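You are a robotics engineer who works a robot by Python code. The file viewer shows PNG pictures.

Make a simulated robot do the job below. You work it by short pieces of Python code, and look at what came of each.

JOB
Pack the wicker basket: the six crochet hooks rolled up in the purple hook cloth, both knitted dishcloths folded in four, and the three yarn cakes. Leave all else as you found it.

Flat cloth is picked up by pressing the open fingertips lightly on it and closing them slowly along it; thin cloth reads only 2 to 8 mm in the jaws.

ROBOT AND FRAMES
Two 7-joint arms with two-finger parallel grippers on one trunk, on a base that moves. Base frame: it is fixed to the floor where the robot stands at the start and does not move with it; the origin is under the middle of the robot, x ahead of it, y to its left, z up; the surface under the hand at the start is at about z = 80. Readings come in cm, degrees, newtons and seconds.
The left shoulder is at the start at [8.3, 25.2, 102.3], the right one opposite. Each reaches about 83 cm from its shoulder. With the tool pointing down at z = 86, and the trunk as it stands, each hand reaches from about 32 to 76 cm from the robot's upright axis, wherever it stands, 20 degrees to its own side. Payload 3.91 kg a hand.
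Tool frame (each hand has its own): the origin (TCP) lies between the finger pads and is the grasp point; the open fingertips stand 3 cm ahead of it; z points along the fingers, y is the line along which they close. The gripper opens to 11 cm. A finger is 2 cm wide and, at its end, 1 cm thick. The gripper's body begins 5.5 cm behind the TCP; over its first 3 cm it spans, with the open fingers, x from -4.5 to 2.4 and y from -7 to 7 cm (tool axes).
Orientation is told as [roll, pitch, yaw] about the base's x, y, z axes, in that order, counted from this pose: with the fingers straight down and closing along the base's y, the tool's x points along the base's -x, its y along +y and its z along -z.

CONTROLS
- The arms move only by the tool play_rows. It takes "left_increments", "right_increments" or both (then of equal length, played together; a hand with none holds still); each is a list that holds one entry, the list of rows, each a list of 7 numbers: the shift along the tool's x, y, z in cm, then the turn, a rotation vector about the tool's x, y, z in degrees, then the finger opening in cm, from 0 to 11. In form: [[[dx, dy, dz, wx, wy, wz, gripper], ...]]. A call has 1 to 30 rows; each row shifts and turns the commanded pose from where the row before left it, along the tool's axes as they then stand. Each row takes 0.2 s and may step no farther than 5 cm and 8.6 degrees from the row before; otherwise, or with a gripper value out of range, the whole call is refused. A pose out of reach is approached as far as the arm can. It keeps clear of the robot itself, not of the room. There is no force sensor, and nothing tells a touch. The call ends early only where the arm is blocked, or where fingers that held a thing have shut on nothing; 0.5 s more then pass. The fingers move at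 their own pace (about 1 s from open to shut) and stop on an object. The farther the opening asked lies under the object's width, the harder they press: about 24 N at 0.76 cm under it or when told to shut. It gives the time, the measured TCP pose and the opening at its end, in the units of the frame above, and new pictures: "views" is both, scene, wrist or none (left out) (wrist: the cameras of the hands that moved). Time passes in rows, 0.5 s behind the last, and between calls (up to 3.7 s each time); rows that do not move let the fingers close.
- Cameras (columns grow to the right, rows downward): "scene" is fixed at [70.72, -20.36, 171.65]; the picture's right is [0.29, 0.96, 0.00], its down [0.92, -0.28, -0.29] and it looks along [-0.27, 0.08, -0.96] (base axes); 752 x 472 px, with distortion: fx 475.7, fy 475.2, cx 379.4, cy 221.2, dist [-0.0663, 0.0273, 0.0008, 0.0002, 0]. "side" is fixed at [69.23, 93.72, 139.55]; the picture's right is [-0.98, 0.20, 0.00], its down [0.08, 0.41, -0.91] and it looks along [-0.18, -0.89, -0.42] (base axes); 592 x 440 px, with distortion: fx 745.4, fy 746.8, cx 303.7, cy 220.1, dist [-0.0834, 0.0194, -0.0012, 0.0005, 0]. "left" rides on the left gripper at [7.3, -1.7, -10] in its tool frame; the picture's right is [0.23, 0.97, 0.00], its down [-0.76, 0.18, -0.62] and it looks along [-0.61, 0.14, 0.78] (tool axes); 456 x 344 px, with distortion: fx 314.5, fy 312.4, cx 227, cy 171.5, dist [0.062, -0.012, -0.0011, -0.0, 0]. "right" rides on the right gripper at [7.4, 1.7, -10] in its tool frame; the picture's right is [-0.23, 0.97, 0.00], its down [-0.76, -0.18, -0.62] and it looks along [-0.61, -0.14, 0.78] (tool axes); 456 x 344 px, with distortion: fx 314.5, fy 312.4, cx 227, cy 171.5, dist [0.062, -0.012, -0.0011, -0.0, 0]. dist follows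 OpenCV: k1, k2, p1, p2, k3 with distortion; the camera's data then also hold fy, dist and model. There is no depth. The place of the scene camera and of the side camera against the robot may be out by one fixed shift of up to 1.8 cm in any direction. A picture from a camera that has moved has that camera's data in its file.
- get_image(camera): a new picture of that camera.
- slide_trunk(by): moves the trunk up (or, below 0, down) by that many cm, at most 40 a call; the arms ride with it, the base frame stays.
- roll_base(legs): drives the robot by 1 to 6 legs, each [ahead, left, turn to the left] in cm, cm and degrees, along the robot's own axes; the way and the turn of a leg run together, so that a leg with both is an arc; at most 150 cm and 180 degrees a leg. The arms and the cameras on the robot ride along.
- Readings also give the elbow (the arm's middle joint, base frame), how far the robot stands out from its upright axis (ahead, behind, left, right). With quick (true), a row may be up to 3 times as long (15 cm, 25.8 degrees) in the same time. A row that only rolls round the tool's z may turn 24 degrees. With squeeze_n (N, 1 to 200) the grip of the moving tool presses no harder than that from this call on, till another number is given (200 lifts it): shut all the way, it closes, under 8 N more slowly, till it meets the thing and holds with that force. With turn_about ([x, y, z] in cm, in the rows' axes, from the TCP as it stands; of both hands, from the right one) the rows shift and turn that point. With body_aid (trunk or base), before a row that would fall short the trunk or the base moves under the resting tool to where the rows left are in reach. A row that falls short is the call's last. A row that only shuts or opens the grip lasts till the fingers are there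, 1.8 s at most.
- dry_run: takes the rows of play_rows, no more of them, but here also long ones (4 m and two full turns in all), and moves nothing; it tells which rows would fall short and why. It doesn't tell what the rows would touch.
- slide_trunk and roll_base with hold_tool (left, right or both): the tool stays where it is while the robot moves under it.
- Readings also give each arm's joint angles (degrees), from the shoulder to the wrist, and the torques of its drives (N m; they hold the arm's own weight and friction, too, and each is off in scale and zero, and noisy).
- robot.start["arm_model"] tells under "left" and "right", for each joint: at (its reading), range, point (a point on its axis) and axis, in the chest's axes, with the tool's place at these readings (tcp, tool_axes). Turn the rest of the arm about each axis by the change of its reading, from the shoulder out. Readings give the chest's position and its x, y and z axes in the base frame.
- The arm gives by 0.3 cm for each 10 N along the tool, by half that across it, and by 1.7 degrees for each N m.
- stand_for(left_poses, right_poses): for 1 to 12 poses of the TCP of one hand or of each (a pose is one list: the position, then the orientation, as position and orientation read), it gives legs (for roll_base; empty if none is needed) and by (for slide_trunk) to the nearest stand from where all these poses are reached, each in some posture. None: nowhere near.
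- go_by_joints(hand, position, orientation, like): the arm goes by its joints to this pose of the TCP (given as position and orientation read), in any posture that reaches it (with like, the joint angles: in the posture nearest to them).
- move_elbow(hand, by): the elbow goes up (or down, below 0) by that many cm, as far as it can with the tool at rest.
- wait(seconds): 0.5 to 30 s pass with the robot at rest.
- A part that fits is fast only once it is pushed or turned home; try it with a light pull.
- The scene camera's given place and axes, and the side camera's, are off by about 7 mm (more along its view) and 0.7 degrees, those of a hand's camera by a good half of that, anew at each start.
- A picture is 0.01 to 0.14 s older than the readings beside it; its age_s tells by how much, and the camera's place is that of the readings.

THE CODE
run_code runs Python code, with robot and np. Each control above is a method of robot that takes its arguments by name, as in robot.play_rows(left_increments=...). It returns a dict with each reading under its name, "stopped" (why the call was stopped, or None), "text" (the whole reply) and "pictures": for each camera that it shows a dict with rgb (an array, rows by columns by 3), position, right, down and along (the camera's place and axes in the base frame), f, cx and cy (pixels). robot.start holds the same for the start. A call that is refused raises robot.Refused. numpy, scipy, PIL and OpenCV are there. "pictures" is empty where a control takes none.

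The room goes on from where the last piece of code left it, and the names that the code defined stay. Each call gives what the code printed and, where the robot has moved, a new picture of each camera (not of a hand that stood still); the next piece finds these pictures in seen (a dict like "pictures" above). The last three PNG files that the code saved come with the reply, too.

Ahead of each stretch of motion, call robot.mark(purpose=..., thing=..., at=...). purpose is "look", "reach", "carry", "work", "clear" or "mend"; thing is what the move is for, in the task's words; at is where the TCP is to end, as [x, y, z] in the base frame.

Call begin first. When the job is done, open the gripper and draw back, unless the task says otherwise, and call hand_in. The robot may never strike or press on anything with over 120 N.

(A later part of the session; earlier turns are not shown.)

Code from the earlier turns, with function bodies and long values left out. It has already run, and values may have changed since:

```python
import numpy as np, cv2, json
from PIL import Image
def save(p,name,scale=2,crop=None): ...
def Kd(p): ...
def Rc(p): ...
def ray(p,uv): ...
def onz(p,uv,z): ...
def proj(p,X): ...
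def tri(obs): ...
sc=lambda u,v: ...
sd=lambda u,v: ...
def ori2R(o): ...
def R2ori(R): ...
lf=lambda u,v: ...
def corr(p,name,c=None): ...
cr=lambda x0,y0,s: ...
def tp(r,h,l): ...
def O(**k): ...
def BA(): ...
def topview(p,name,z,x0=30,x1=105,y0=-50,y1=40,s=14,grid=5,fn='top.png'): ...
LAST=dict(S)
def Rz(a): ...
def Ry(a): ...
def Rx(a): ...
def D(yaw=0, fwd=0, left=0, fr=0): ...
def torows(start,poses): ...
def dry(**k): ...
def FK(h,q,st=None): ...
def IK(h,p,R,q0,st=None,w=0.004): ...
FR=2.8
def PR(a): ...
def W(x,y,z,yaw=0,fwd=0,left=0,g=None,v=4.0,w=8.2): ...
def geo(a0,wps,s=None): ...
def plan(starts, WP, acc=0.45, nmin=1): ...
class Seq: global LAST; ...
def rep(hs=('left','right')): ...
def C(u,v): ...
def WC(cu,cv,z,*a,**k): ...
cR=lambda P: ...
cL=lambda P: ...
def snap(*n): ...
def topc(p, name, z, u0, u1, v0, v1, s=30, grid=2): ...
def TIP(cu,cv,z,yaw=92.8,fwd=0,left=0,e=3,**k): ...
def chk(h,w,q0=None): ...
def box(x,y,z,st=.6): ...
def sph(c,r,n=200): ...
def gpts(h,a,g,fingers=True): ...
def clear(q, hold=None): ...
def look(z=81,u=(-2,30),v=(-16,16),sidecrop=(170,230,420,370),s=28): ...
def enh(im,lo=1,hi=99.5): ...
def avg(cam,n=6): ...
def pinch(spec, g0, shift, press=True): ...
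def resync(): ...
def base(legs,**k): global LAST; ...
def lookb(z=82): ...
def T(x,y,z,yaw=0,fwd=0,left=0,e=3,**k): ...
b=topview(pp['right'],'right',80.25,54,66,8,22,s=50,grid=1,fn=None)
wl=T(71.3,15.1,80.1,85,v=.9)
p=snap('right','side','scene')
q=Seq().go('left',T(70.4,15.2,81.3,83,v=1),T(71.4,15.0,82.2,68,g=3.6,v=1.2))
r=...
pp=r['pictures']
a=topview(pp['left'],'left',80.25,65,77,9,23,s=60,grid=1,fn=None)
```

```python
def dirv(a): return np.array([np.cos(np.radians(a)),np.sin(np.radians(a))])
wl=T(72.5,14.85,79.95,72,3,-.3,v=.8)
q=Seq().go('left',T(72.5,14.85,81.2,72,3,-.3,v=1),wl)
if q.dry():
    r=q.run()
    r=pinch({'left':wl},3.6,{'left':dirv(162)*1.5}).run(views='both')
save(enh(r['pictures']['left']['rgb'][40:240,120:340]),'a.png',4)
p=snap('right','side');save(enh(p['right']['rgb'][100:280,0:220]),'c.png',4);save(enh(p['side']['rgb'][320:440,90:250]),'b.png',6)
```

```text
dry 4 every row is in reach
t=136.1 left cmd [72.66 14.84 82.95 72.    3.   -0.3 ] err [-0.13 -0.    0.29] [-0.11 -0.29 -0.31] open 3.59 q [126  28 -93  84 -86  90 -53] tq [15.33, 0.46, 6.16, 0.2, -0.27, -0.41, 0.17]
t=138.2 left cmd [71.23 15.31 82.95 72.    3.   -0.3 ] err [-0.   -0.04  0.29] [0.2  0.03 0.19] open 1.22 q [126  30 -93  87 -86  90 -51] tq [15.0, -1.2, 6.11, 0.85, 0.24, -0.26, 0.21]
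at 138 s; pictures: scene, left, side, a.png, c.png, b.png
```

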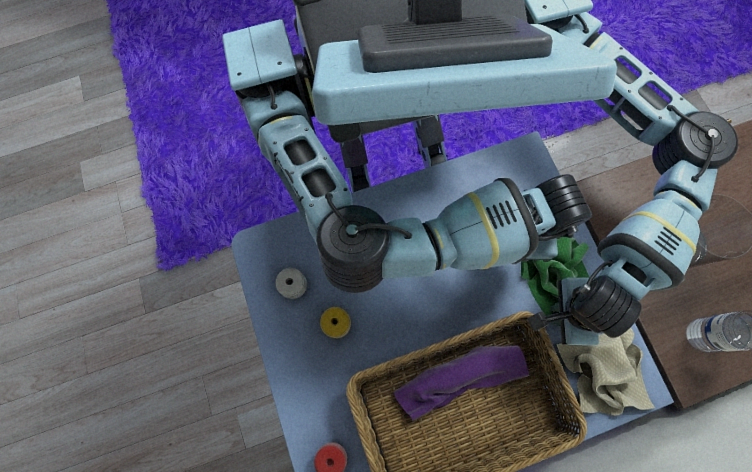

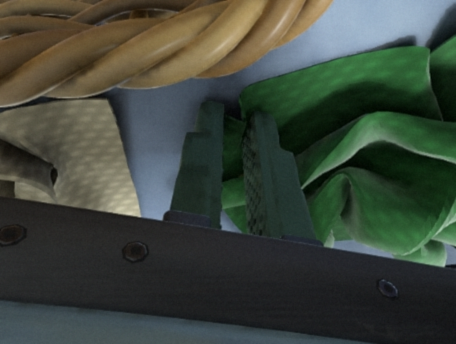

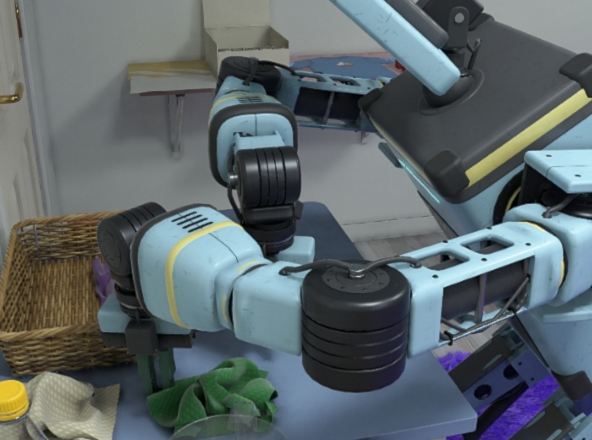

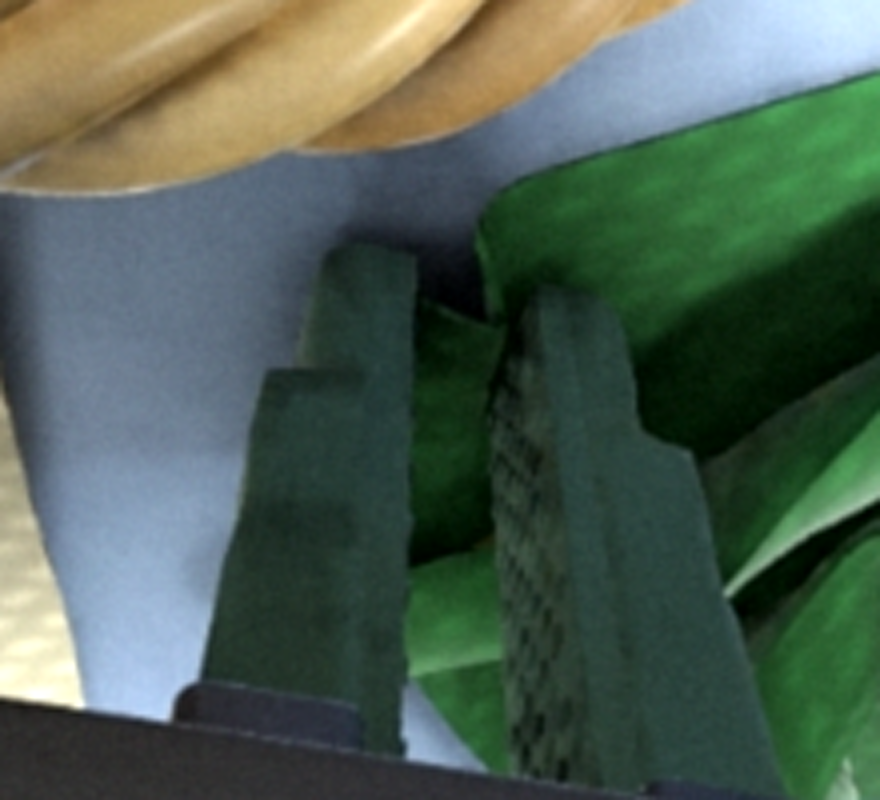

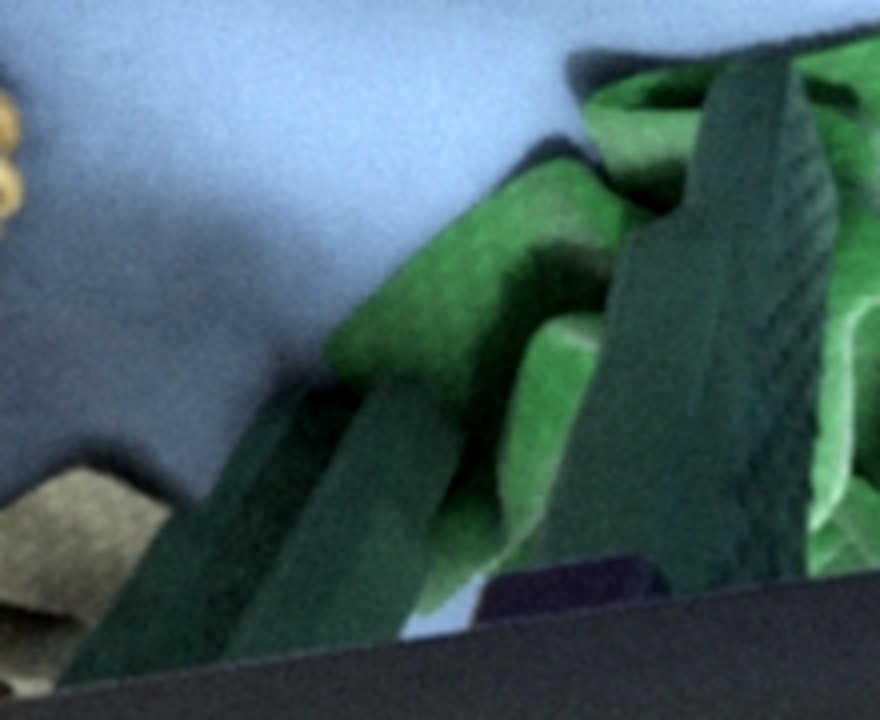

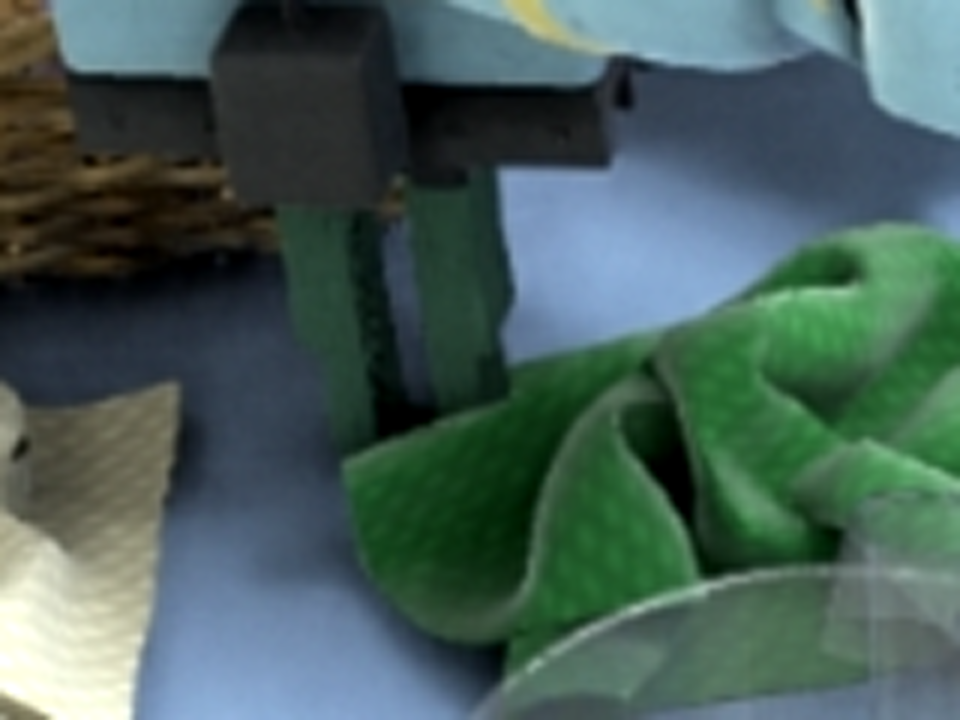

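```python
robot.mark(purpose='work',thing='spread the green dishcloth',at=[74.5,14.5,91])
q=Seq().go('left',T(71.0,15.3,81.2,72,0,0,v=.5),T(71.2,15.2,83.5,75,-4,v=1))
r=q.run(views='both')
save(enh(r['pictures']['left']['rgb'][40:240,120:340]),'a.png',4)
p=snap('right','side');save(enh(p['right']['rgb'][100:280,0:220]),'c.png',4);save(enh(p['side']['rgb'][320:440,90:250]),'b.png',6)
```

```text
t=139.7 left cmd [70.99 15.19 86.49 75.   -4.    0.  ] err [-0.04  0.04  0.05] [-0.19  0.16 -0.04] open 1.22 q [131  33 -93  94 -88  88 -44] tq [16.55, -1.05, 7.41, 0.14, 0.06, -0.36, 0.26]
at 140 s; pictures: scene, left, side, a.png, c.png, b.png
```

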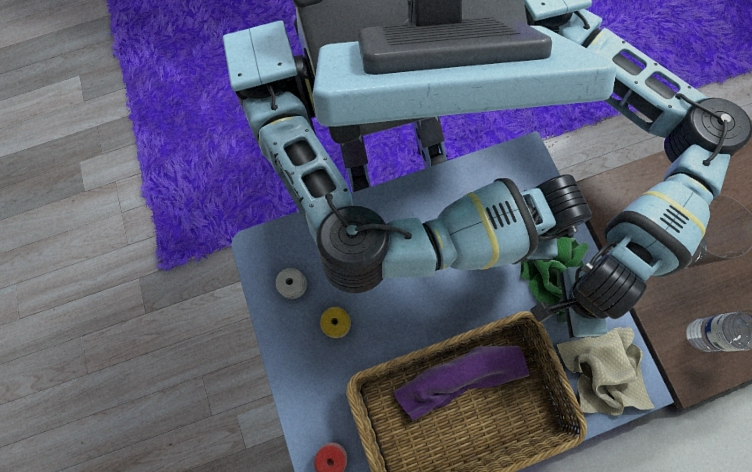

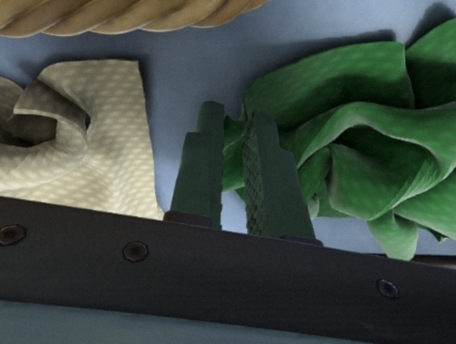

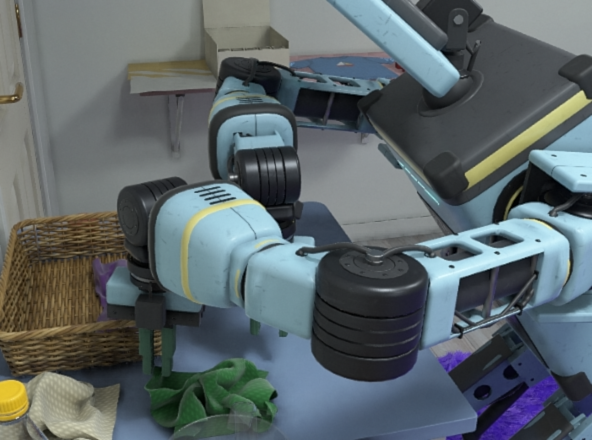

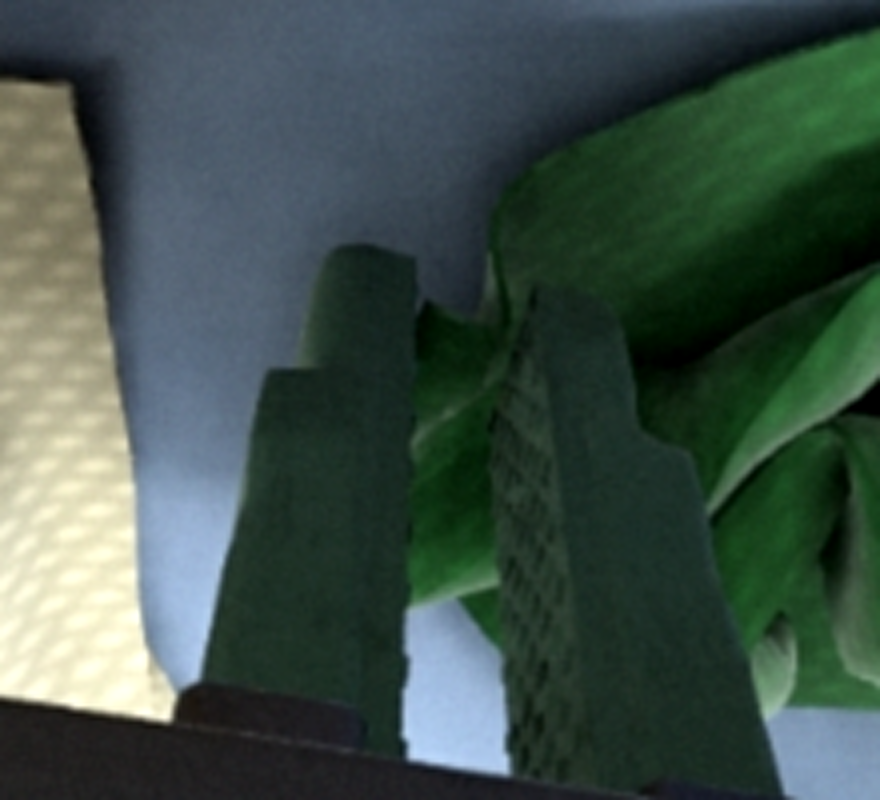

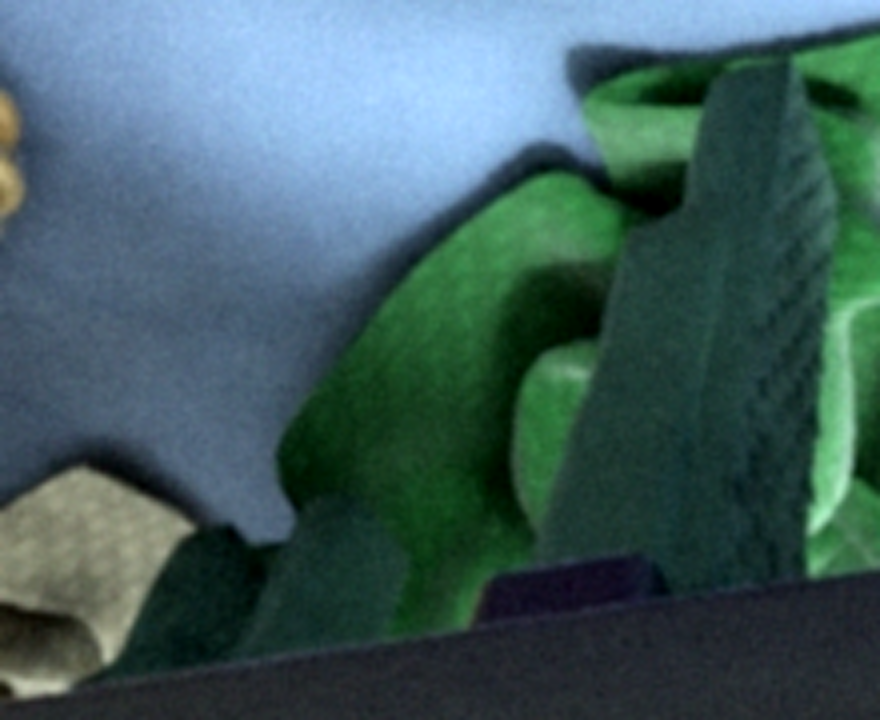

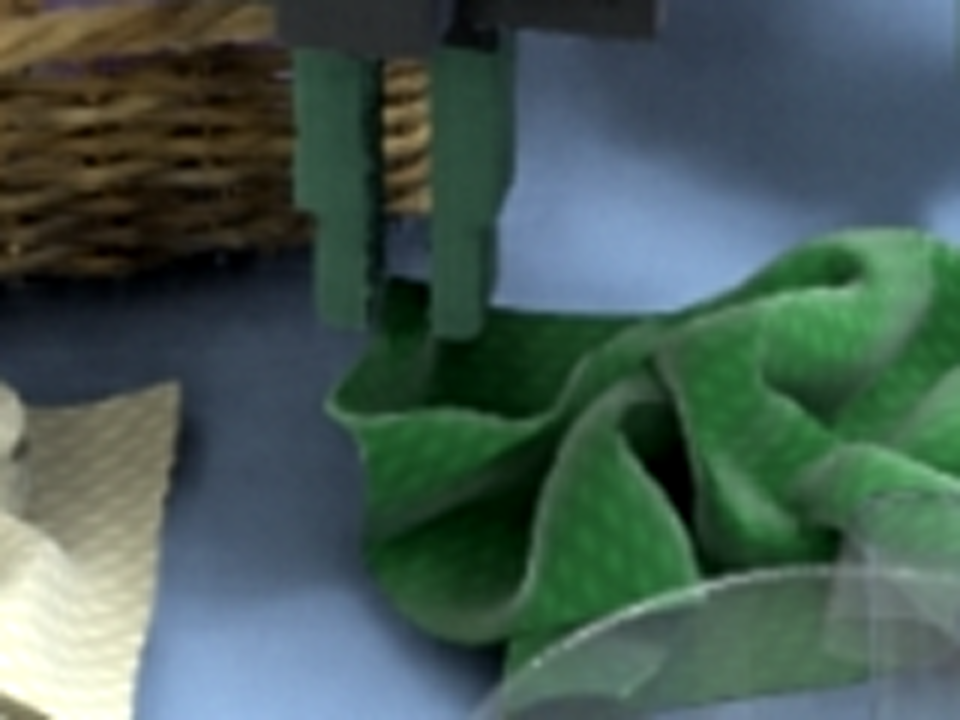

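```python
q=Seq().go('left',T(75.5,14.5,89,80,-4,v=1.5))
if q.dry(): r=q.run(views='both')
p=snap('right','side');save(enh(p['right']['rgb'][40:280,0:340]),'c.png',3.5);save(enh(p['side']['rgb'][290:440,70:300]),'b.png',5)
Image.fromarray(enh(topview(p['right'],'right',80.4,54,68,8,22,s=50,grid=1,fn=None))).save('a.png')
```

```text
dry 6 every row is in reach
t=141.3 left cmd [75.29 14.49 91.99 80.   -4.    0.  ] err [-0.16 -0.02  0.11] [-0.17  0.13 -0.13] open 1.22 q [134  26 -90  80 -85  93 -46] tq [18.15, -0.84, 6.98, 0.41, -0.01, -0.42, 0.31]
at 141 s; pictures: scene, left, side, c.png, b.png, a.png
```

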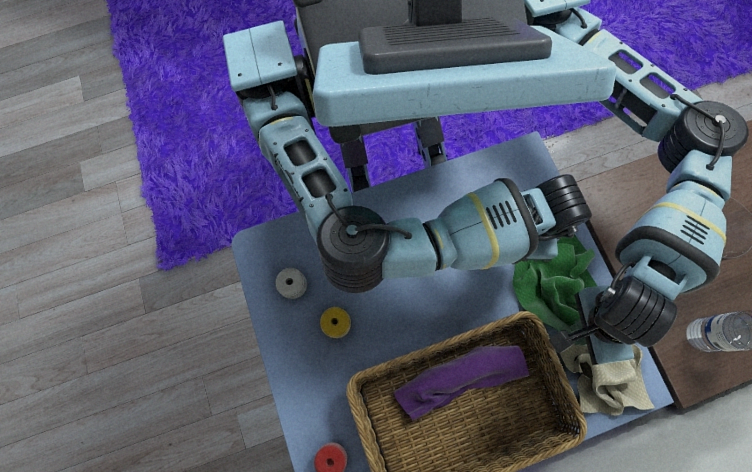

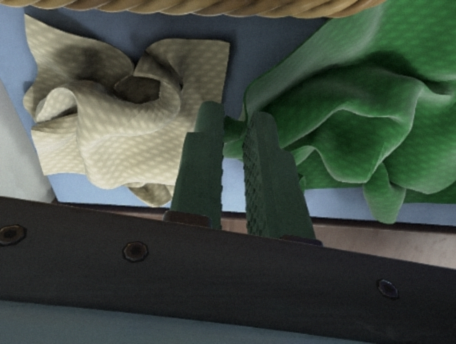

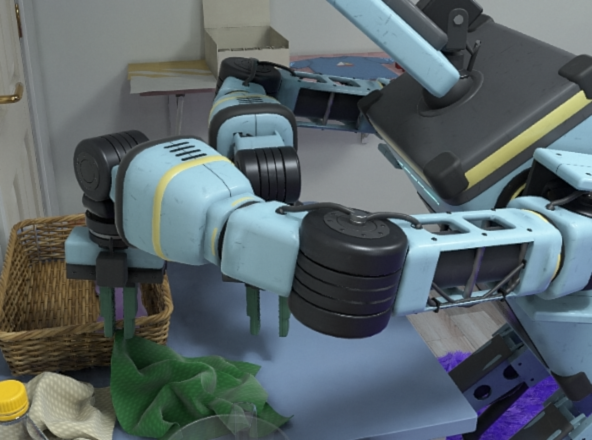

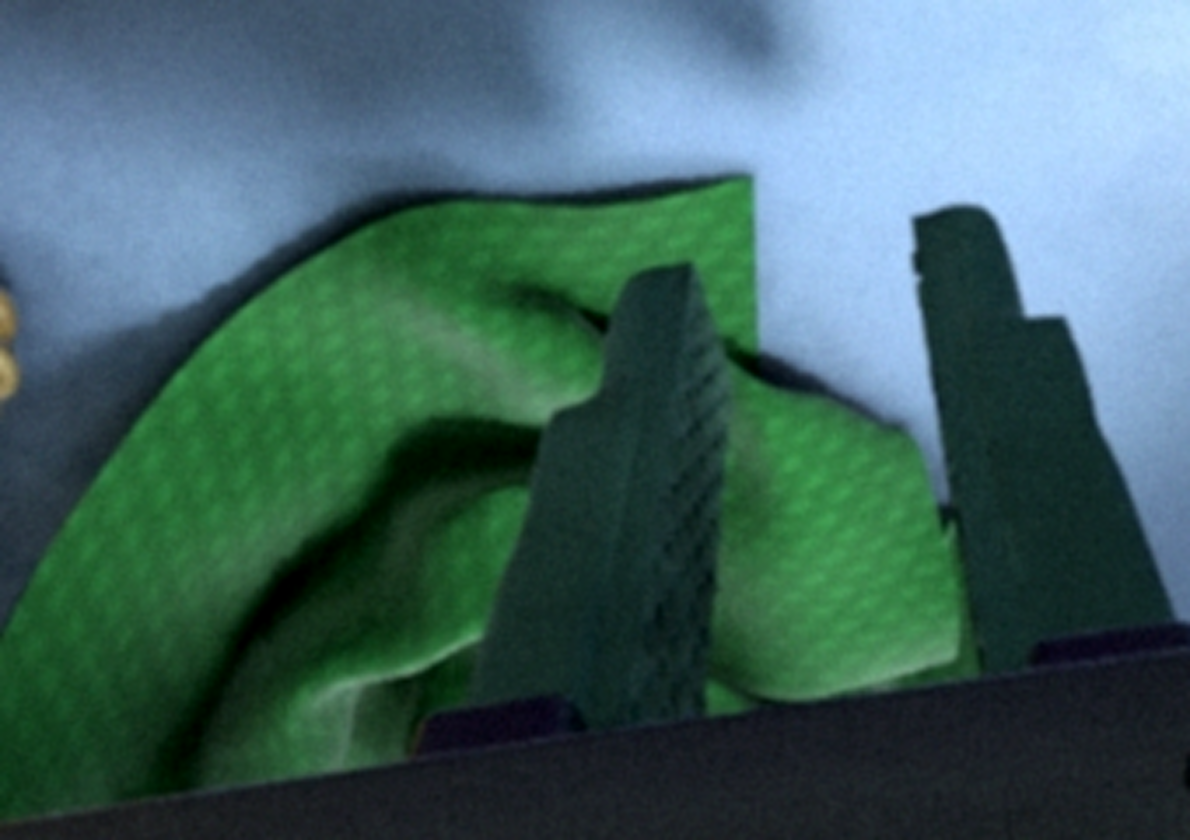

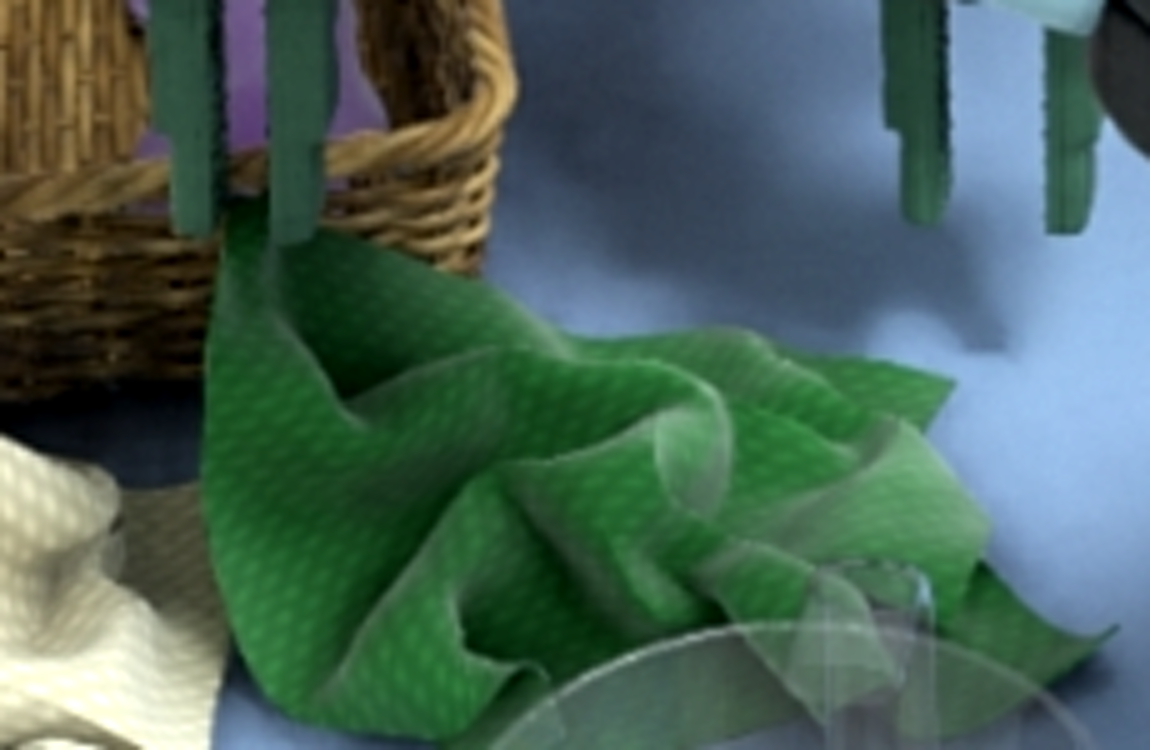

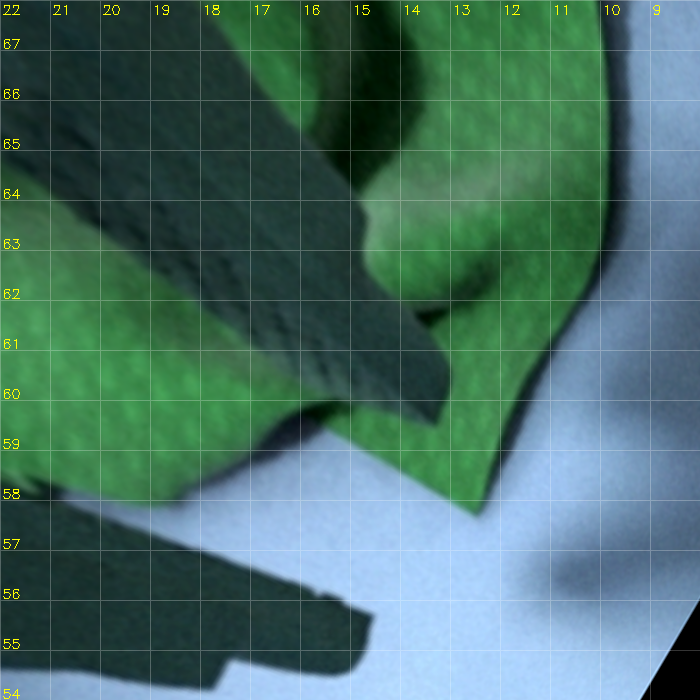

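```python
robot.mark(purpose='reach',thing='near corner of the green dishcloth',at=[59.15,12.35,83.0])
wr=T(59.1,12.35,79.97,82,-3,.4,v=.8)
q=Seq().go('right',T(59.0,12.35,82.2,82,-3,.4,g=3.6,v=2),wr)
if q.dry():
    r=q.run()
    r=pinch({'right':wr},3.6,{'right':dirv(-8)*1.5}).run(views='both')
save(enh(r['pictures']['right']['rgb'][40:240,120:340]),'a.png',4)
p=snap('side');save(enh(p['side']['rgb'][290:440,70:300]),'b.png',5)
```

```text
dry 6 every row is in reach
t=142.8 right cmd [58.94 12.36 82.97 82.   -3.    0.4 ] err [-0.   -0.03  0.27] [-0.05  0.13 -0.09] open 3.55 q [133  -7 -99  85  97 -81   9] tq [13.58, 0.78, 6.56, -0.51, 0.01, 0.3, -0.07]
t=146.2 right cmd [60.43 12.15 82.97 82.   -3.    0.4 ] err [-0.09  0.01  0.29] [ 0.18 -0.41  0.2 ] open 0.26 q [133  -7 -99  83  96 -81   6] tq [14.3, 0.69, 5.55, -0.74, 0.14, -0.39, -0.09]
at 146 s; pictures: scene, right, side, a.png, b.png
```

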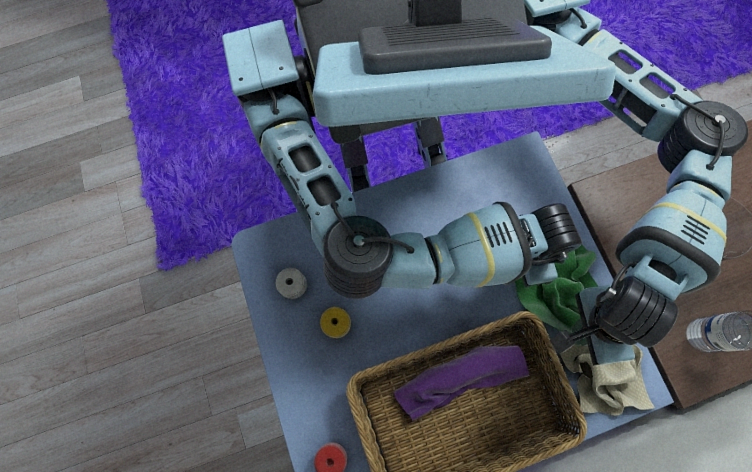

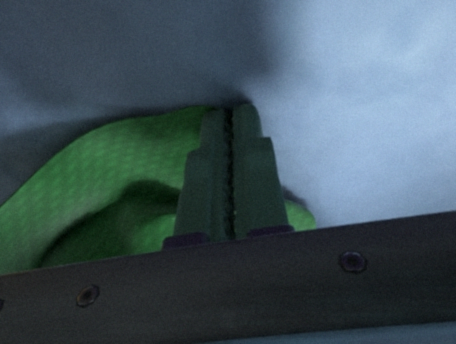

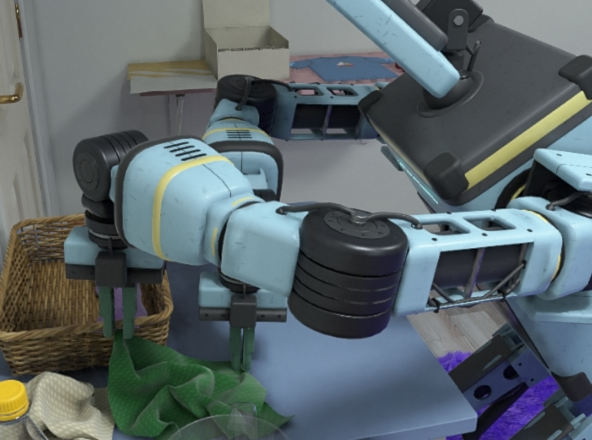

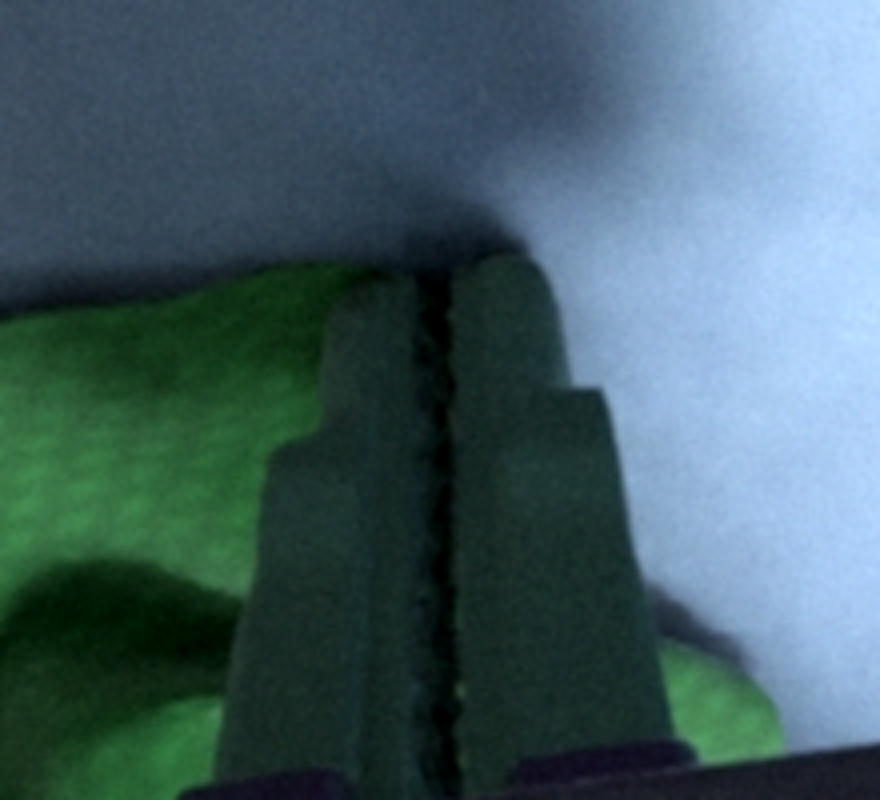

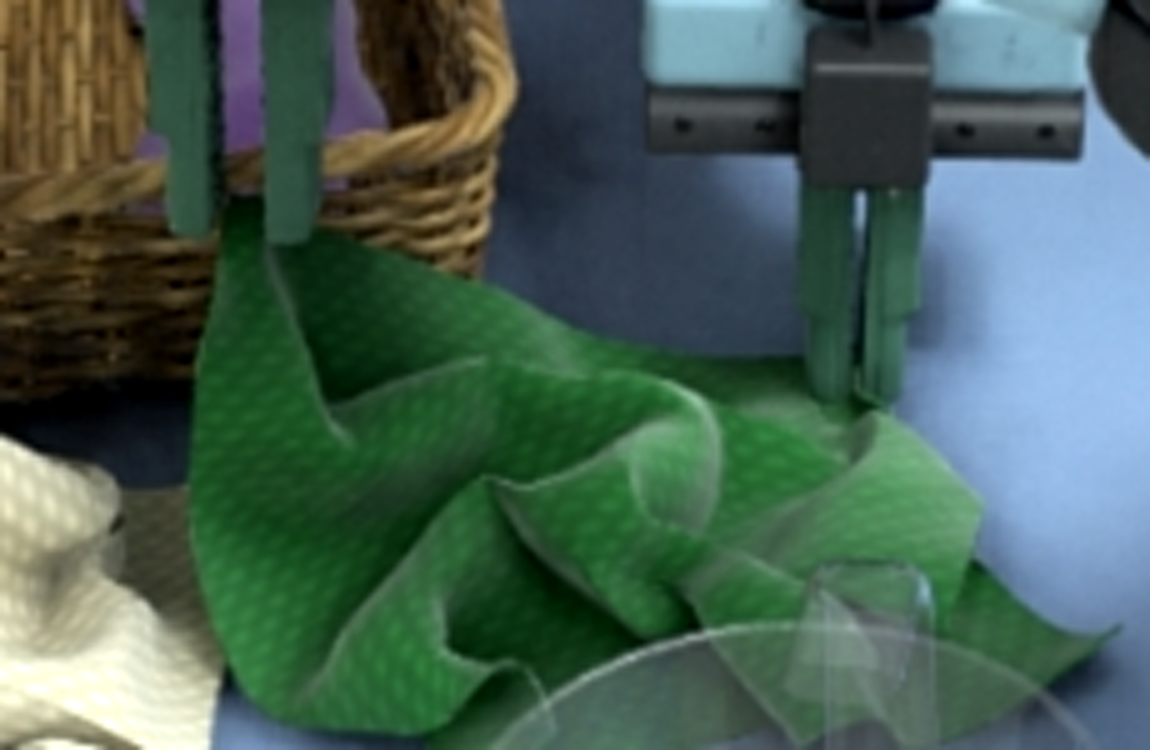

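```python
def pair(cx,cy,z,sep,ang=92.8,dy=(86,86),fwd=0,dz=0,**k):
    d=dirv(ang)*sep/2
    return (T(cx+d[0],cy+d[1],z+dz,ang+dy[0],fwd,**k),T(cx-d[0],cy-d[1],z-dz,ang+dy[1],fwd,**k))
def both(q,ps,**k): return q.both([p[0] for p in ps],[p[1] for p in ps],**k)
robot.mark(purpose='work',thing='spread the green dishcloth',at=[62,0,109])
ps=[pair(67,13,88,18,12,(74,75),-5,dz=3,v=2),pair(63.5,10,96,19.5,45,(80,80),-12,dz=1.5,v=3),pair(62,3,103,20,80,(84,84),-20,v=3),pair(62,0,106,20,92.8,(86,86),-22,v=3)]
q=both(Seq(),ps);clear(q);q.dry()
```

```text
hands apart min 2.9 at row 0; lowest left 89.1 right 80.7
dry 16 left hand would fall short: row 16 (row 16: the arm would meet the robot's body; short by 0.8 cm and 2.0 degrees; no clear posture reaches the last pose from here; it does with the base -7.1 cm ahead and 7.1 to the left; it does with the tool turned by [-20.0, -21.0, -8.0] degrees about the base axes; with body_aid the robot looks for a place from which the rows are in reach)
at 146 s; pictures: scene, side
```

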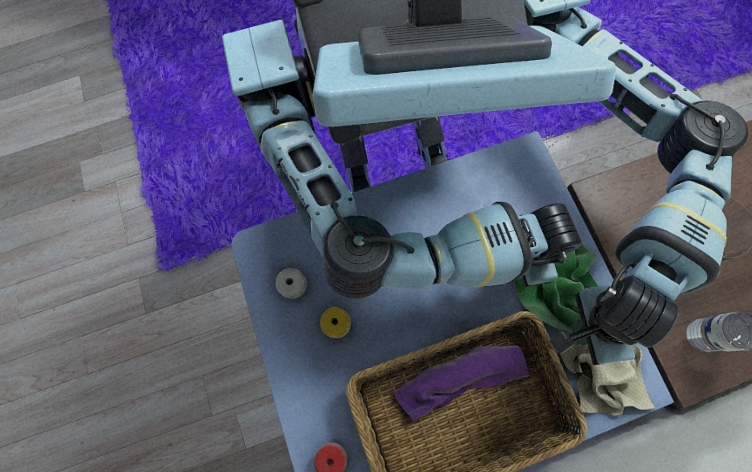

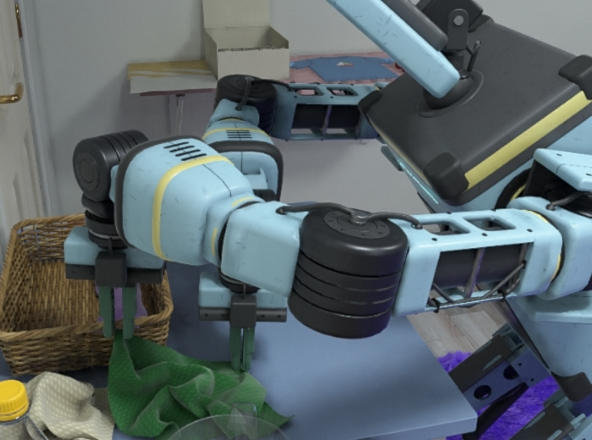

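```python
def pair(cx,cy,z,sep,ang=92.8,dy=(86,86),fwd=0,dz=0,out=0,**k):
    d=dirv(ang)*sep/2
    return (T(cx+d[0],cy+d[1],z+dz,ang+dy[0],fwd,out,**k),T(cx-d[0],cy-d[1],z-dz,ang+dy[1],fwd,-out,**k))
ps=[pair(67,13,88,18,12,(74,75),-5,dz=3,v=2),pair(63.5,10,96,19.5,45,(80,80),-8,dz=1.5,out=5,v=3),pair(63,3,103,20,80,(84,84),-10,out=15,v=3),pair(63.5,0,106,20,92.8,(86,86),-10,out=20,v=3)]
q=both(Seq(),ps);clear(q)
if q.dry():
    r=q.run(views='both')
    p=snap('side','scene');save(enh(p['side']['rgb'][100:400,80:400]),'b.png',3.5);save(enh(p['scene']['rgb'][170:400,280:660]),'a.png',3.5)
```

```text
hands apart min 2.9 at row 0; lowest left 89.1 right 80.6
dry 17 every row is in reach
t=150.1 left cmd [ 62.47  10.99 108.78 178.8  -10.    20.  ] err [-0.15  0.05  0.03] [ 0.18 -0.06 -0.03] open 0.19 q [152  39 -82 104 -65  86  68] tq [13.66, -3.33, 6.73, -2.19, 0.04, -0.63, 0.21]
t=150.1 right cmd [ 63.55 -11.04 108.78 178.8  -10.   -20.  ] err [-0.05  0.01  0.02] [-0.12 -0.09 -0.02] open 0.26 q [ 140   36  -68  101  109  -96 -108] tq [15.82, -1.26, 7.0, -1.72, -0.08, 0.4, -0.04]
at 150 s; pictures: scene, right, left, side, b.png, a.png
```

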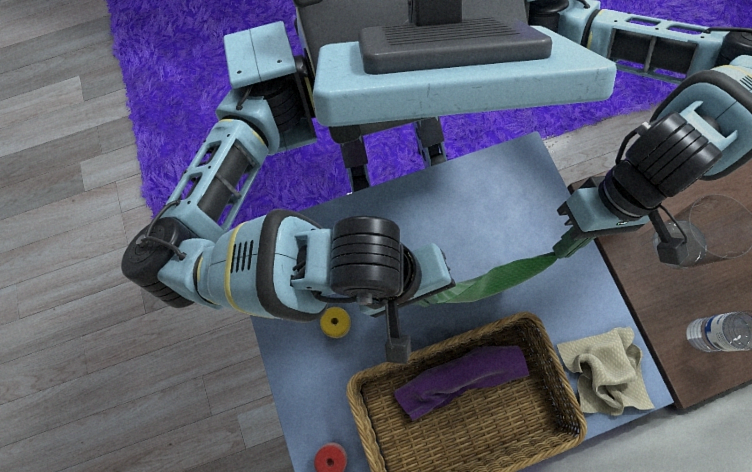

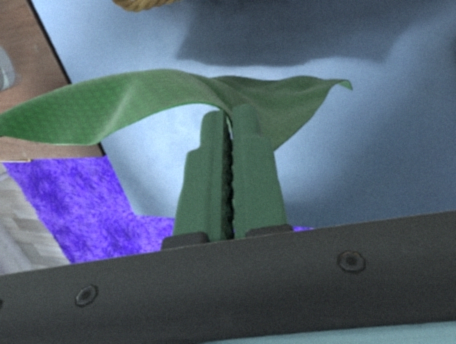

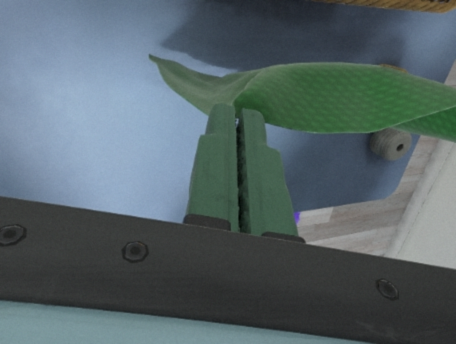

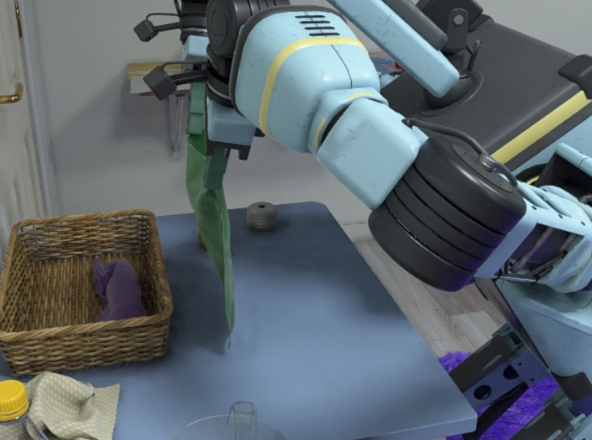

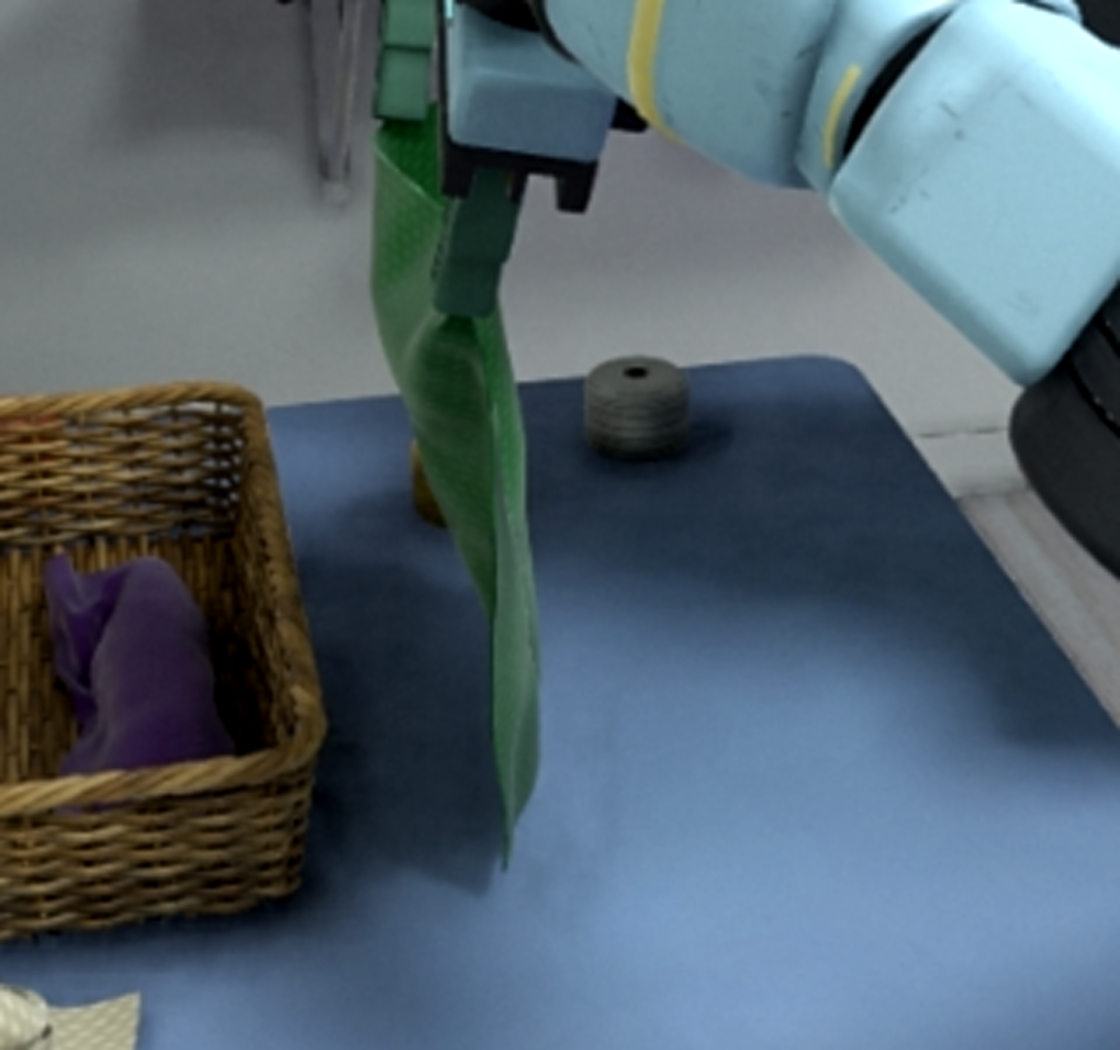

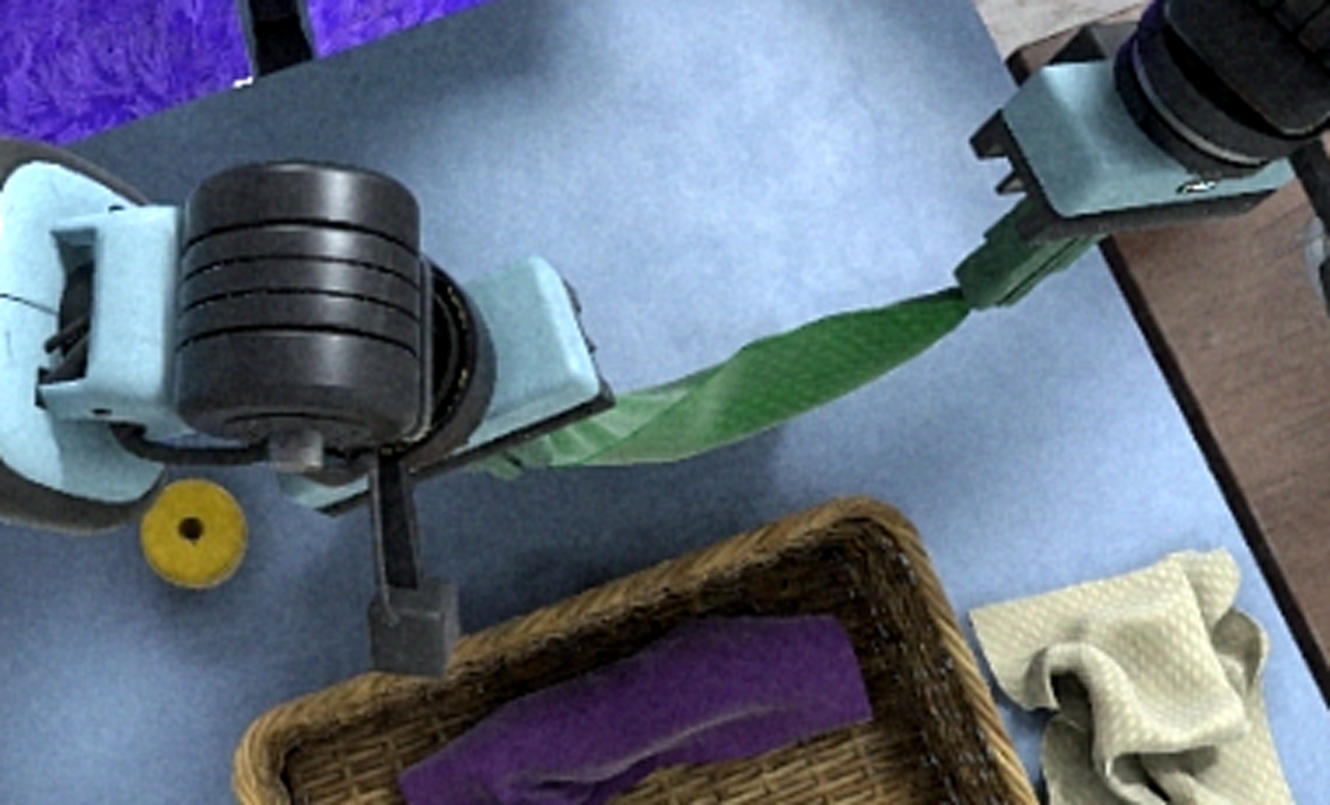

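```python
P9=snap('left','right','side','scene');cp={k:corr(v,k) for k,v in P9.items()}
print('bottom left',tri([(cp['left'],(149,55)),(cp['side'],cr(80,100,3.5)(505,870))]))
o,v=ray(cp['right'],(352,86))
for z in(81,82,83,84): print('bottom right',z,o+v*(z-o[2])/v[2])
save(enh(P9['left']['rgb'][30:170,130:456]),'a.png',4);save(enh(P9['right']['rgb'][40:180,0:380]),'c.png',3.5)
for n in('side','scene'): print(n,proj(cp[n],[tp(LAST,'left',(0,0,3)),tp(LAST,'right',(0,0,3))]))
```

```text
bottom left (array([61.82, 10.03, 82.29]), [0.52, 0.52])
bottom right 81 [ 57.58 -13.34  81.  ]
bottom right 82 [ 57.89 -13.4   82.  ]
bottom right 83 [ 58.2  -13.46  83.  ]
bottom right 84 [ 58.51 -13.53  84.  ]
side [[211.48 183.37]
 [192.12 133.47]]
scene [[561.01 251.09]
 [432.53 298.08]]
at 152 s; pictures: a.png, c.png
```

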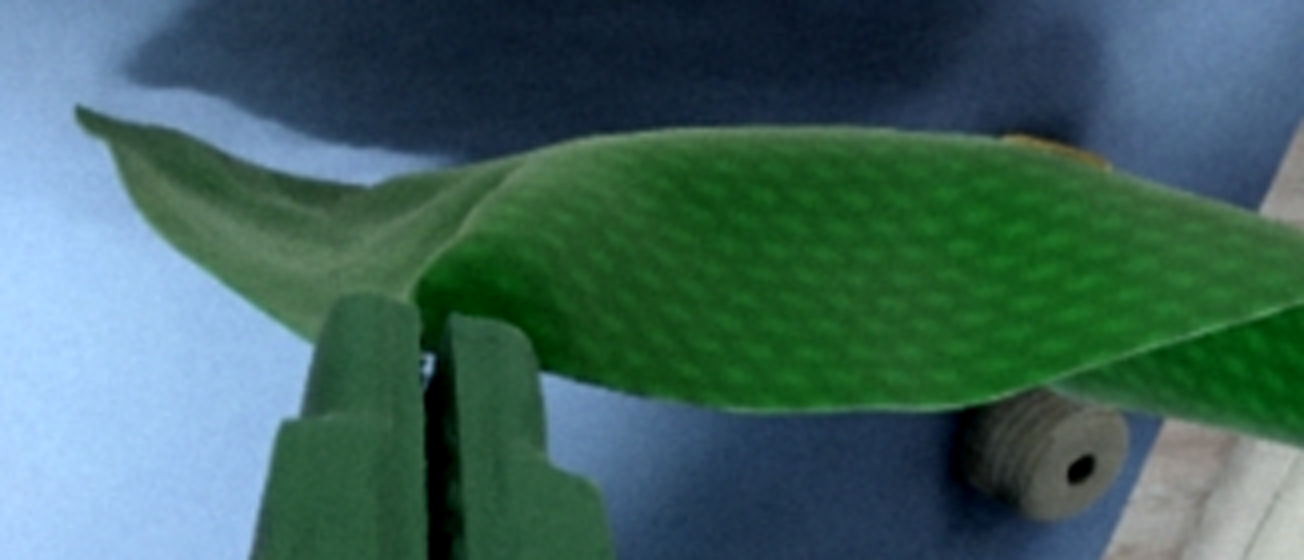

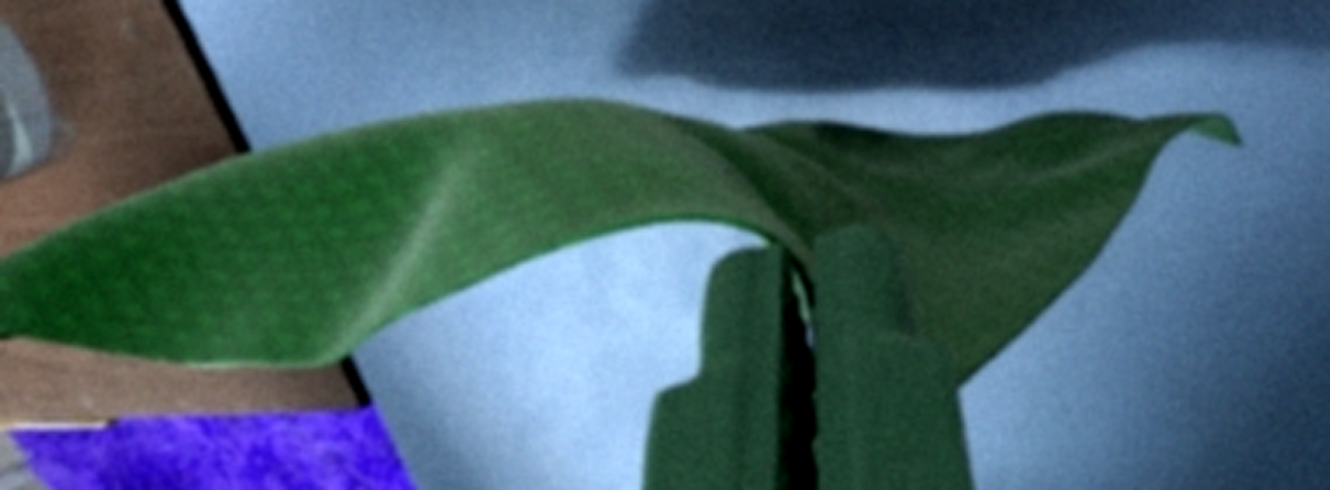

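```python
robot.mark(purpose='work',thing='fold the green dishcloth in half',at=[50,0,96])
ps=[pair(67.5,-1,105.8,20.8,fwd=-10,out=20,v=2),pair(66.3,-1,103.4,21,fwd=-8,out=20,v=2),pair(61.5,-1,101,21,fwd=-4,out=20,v=2.2),pair(55.5,-1,97,21,fwd=3,out=20,v=2.2),pair(49.8,-1,92.8,21,fwd=8,out=20,v=2.2)]
q=both(Seq(),ps)
def lookt(x=(42,72),y=(-20,20),z=80.4,crop=(150,190,400,380),s=28):
    p=snap('side','scene');save(enh(p['side']['rgb'][crop[1]:crop[3],crop[0]:crop[2]]),'b.png',4.5)
    Image.fromarray(enh(topview(p['scene'],'scene',z,*x,*y,s=s,grid=2,fn=None))).save('a.png');return p
if q.dry(): r=q.run(views='both');lookt();
```

```text
dry 14 every row is in reach
t=155.3 left cmd [ 49.63  10.53  95.59 178.8    8.    20.  ] err [-0.09 -0.03 -0.03] [-0.12 -0.01  0.2 ] open 0.19 q [142  47 -86 131 -62  74  85] tq [11.6, -1.87, 6.31, -2.17, 0.25, -0.24, 0.21]
t=155.3 right cmd [ 50.75 -12.49  95.59 178.8    8.   -20.  ] err [-0.   -0.02 -0.06] [-0.02  0.05 -0.09] open 0.26 q [128  48 -71 129 116 -86 -93] tq [13.01, -0.11, 6.87, -2.15, 0.17, 0.0, -0.15]
at 155 s; pictures: scene, right, left, side, b.png, a.png
```

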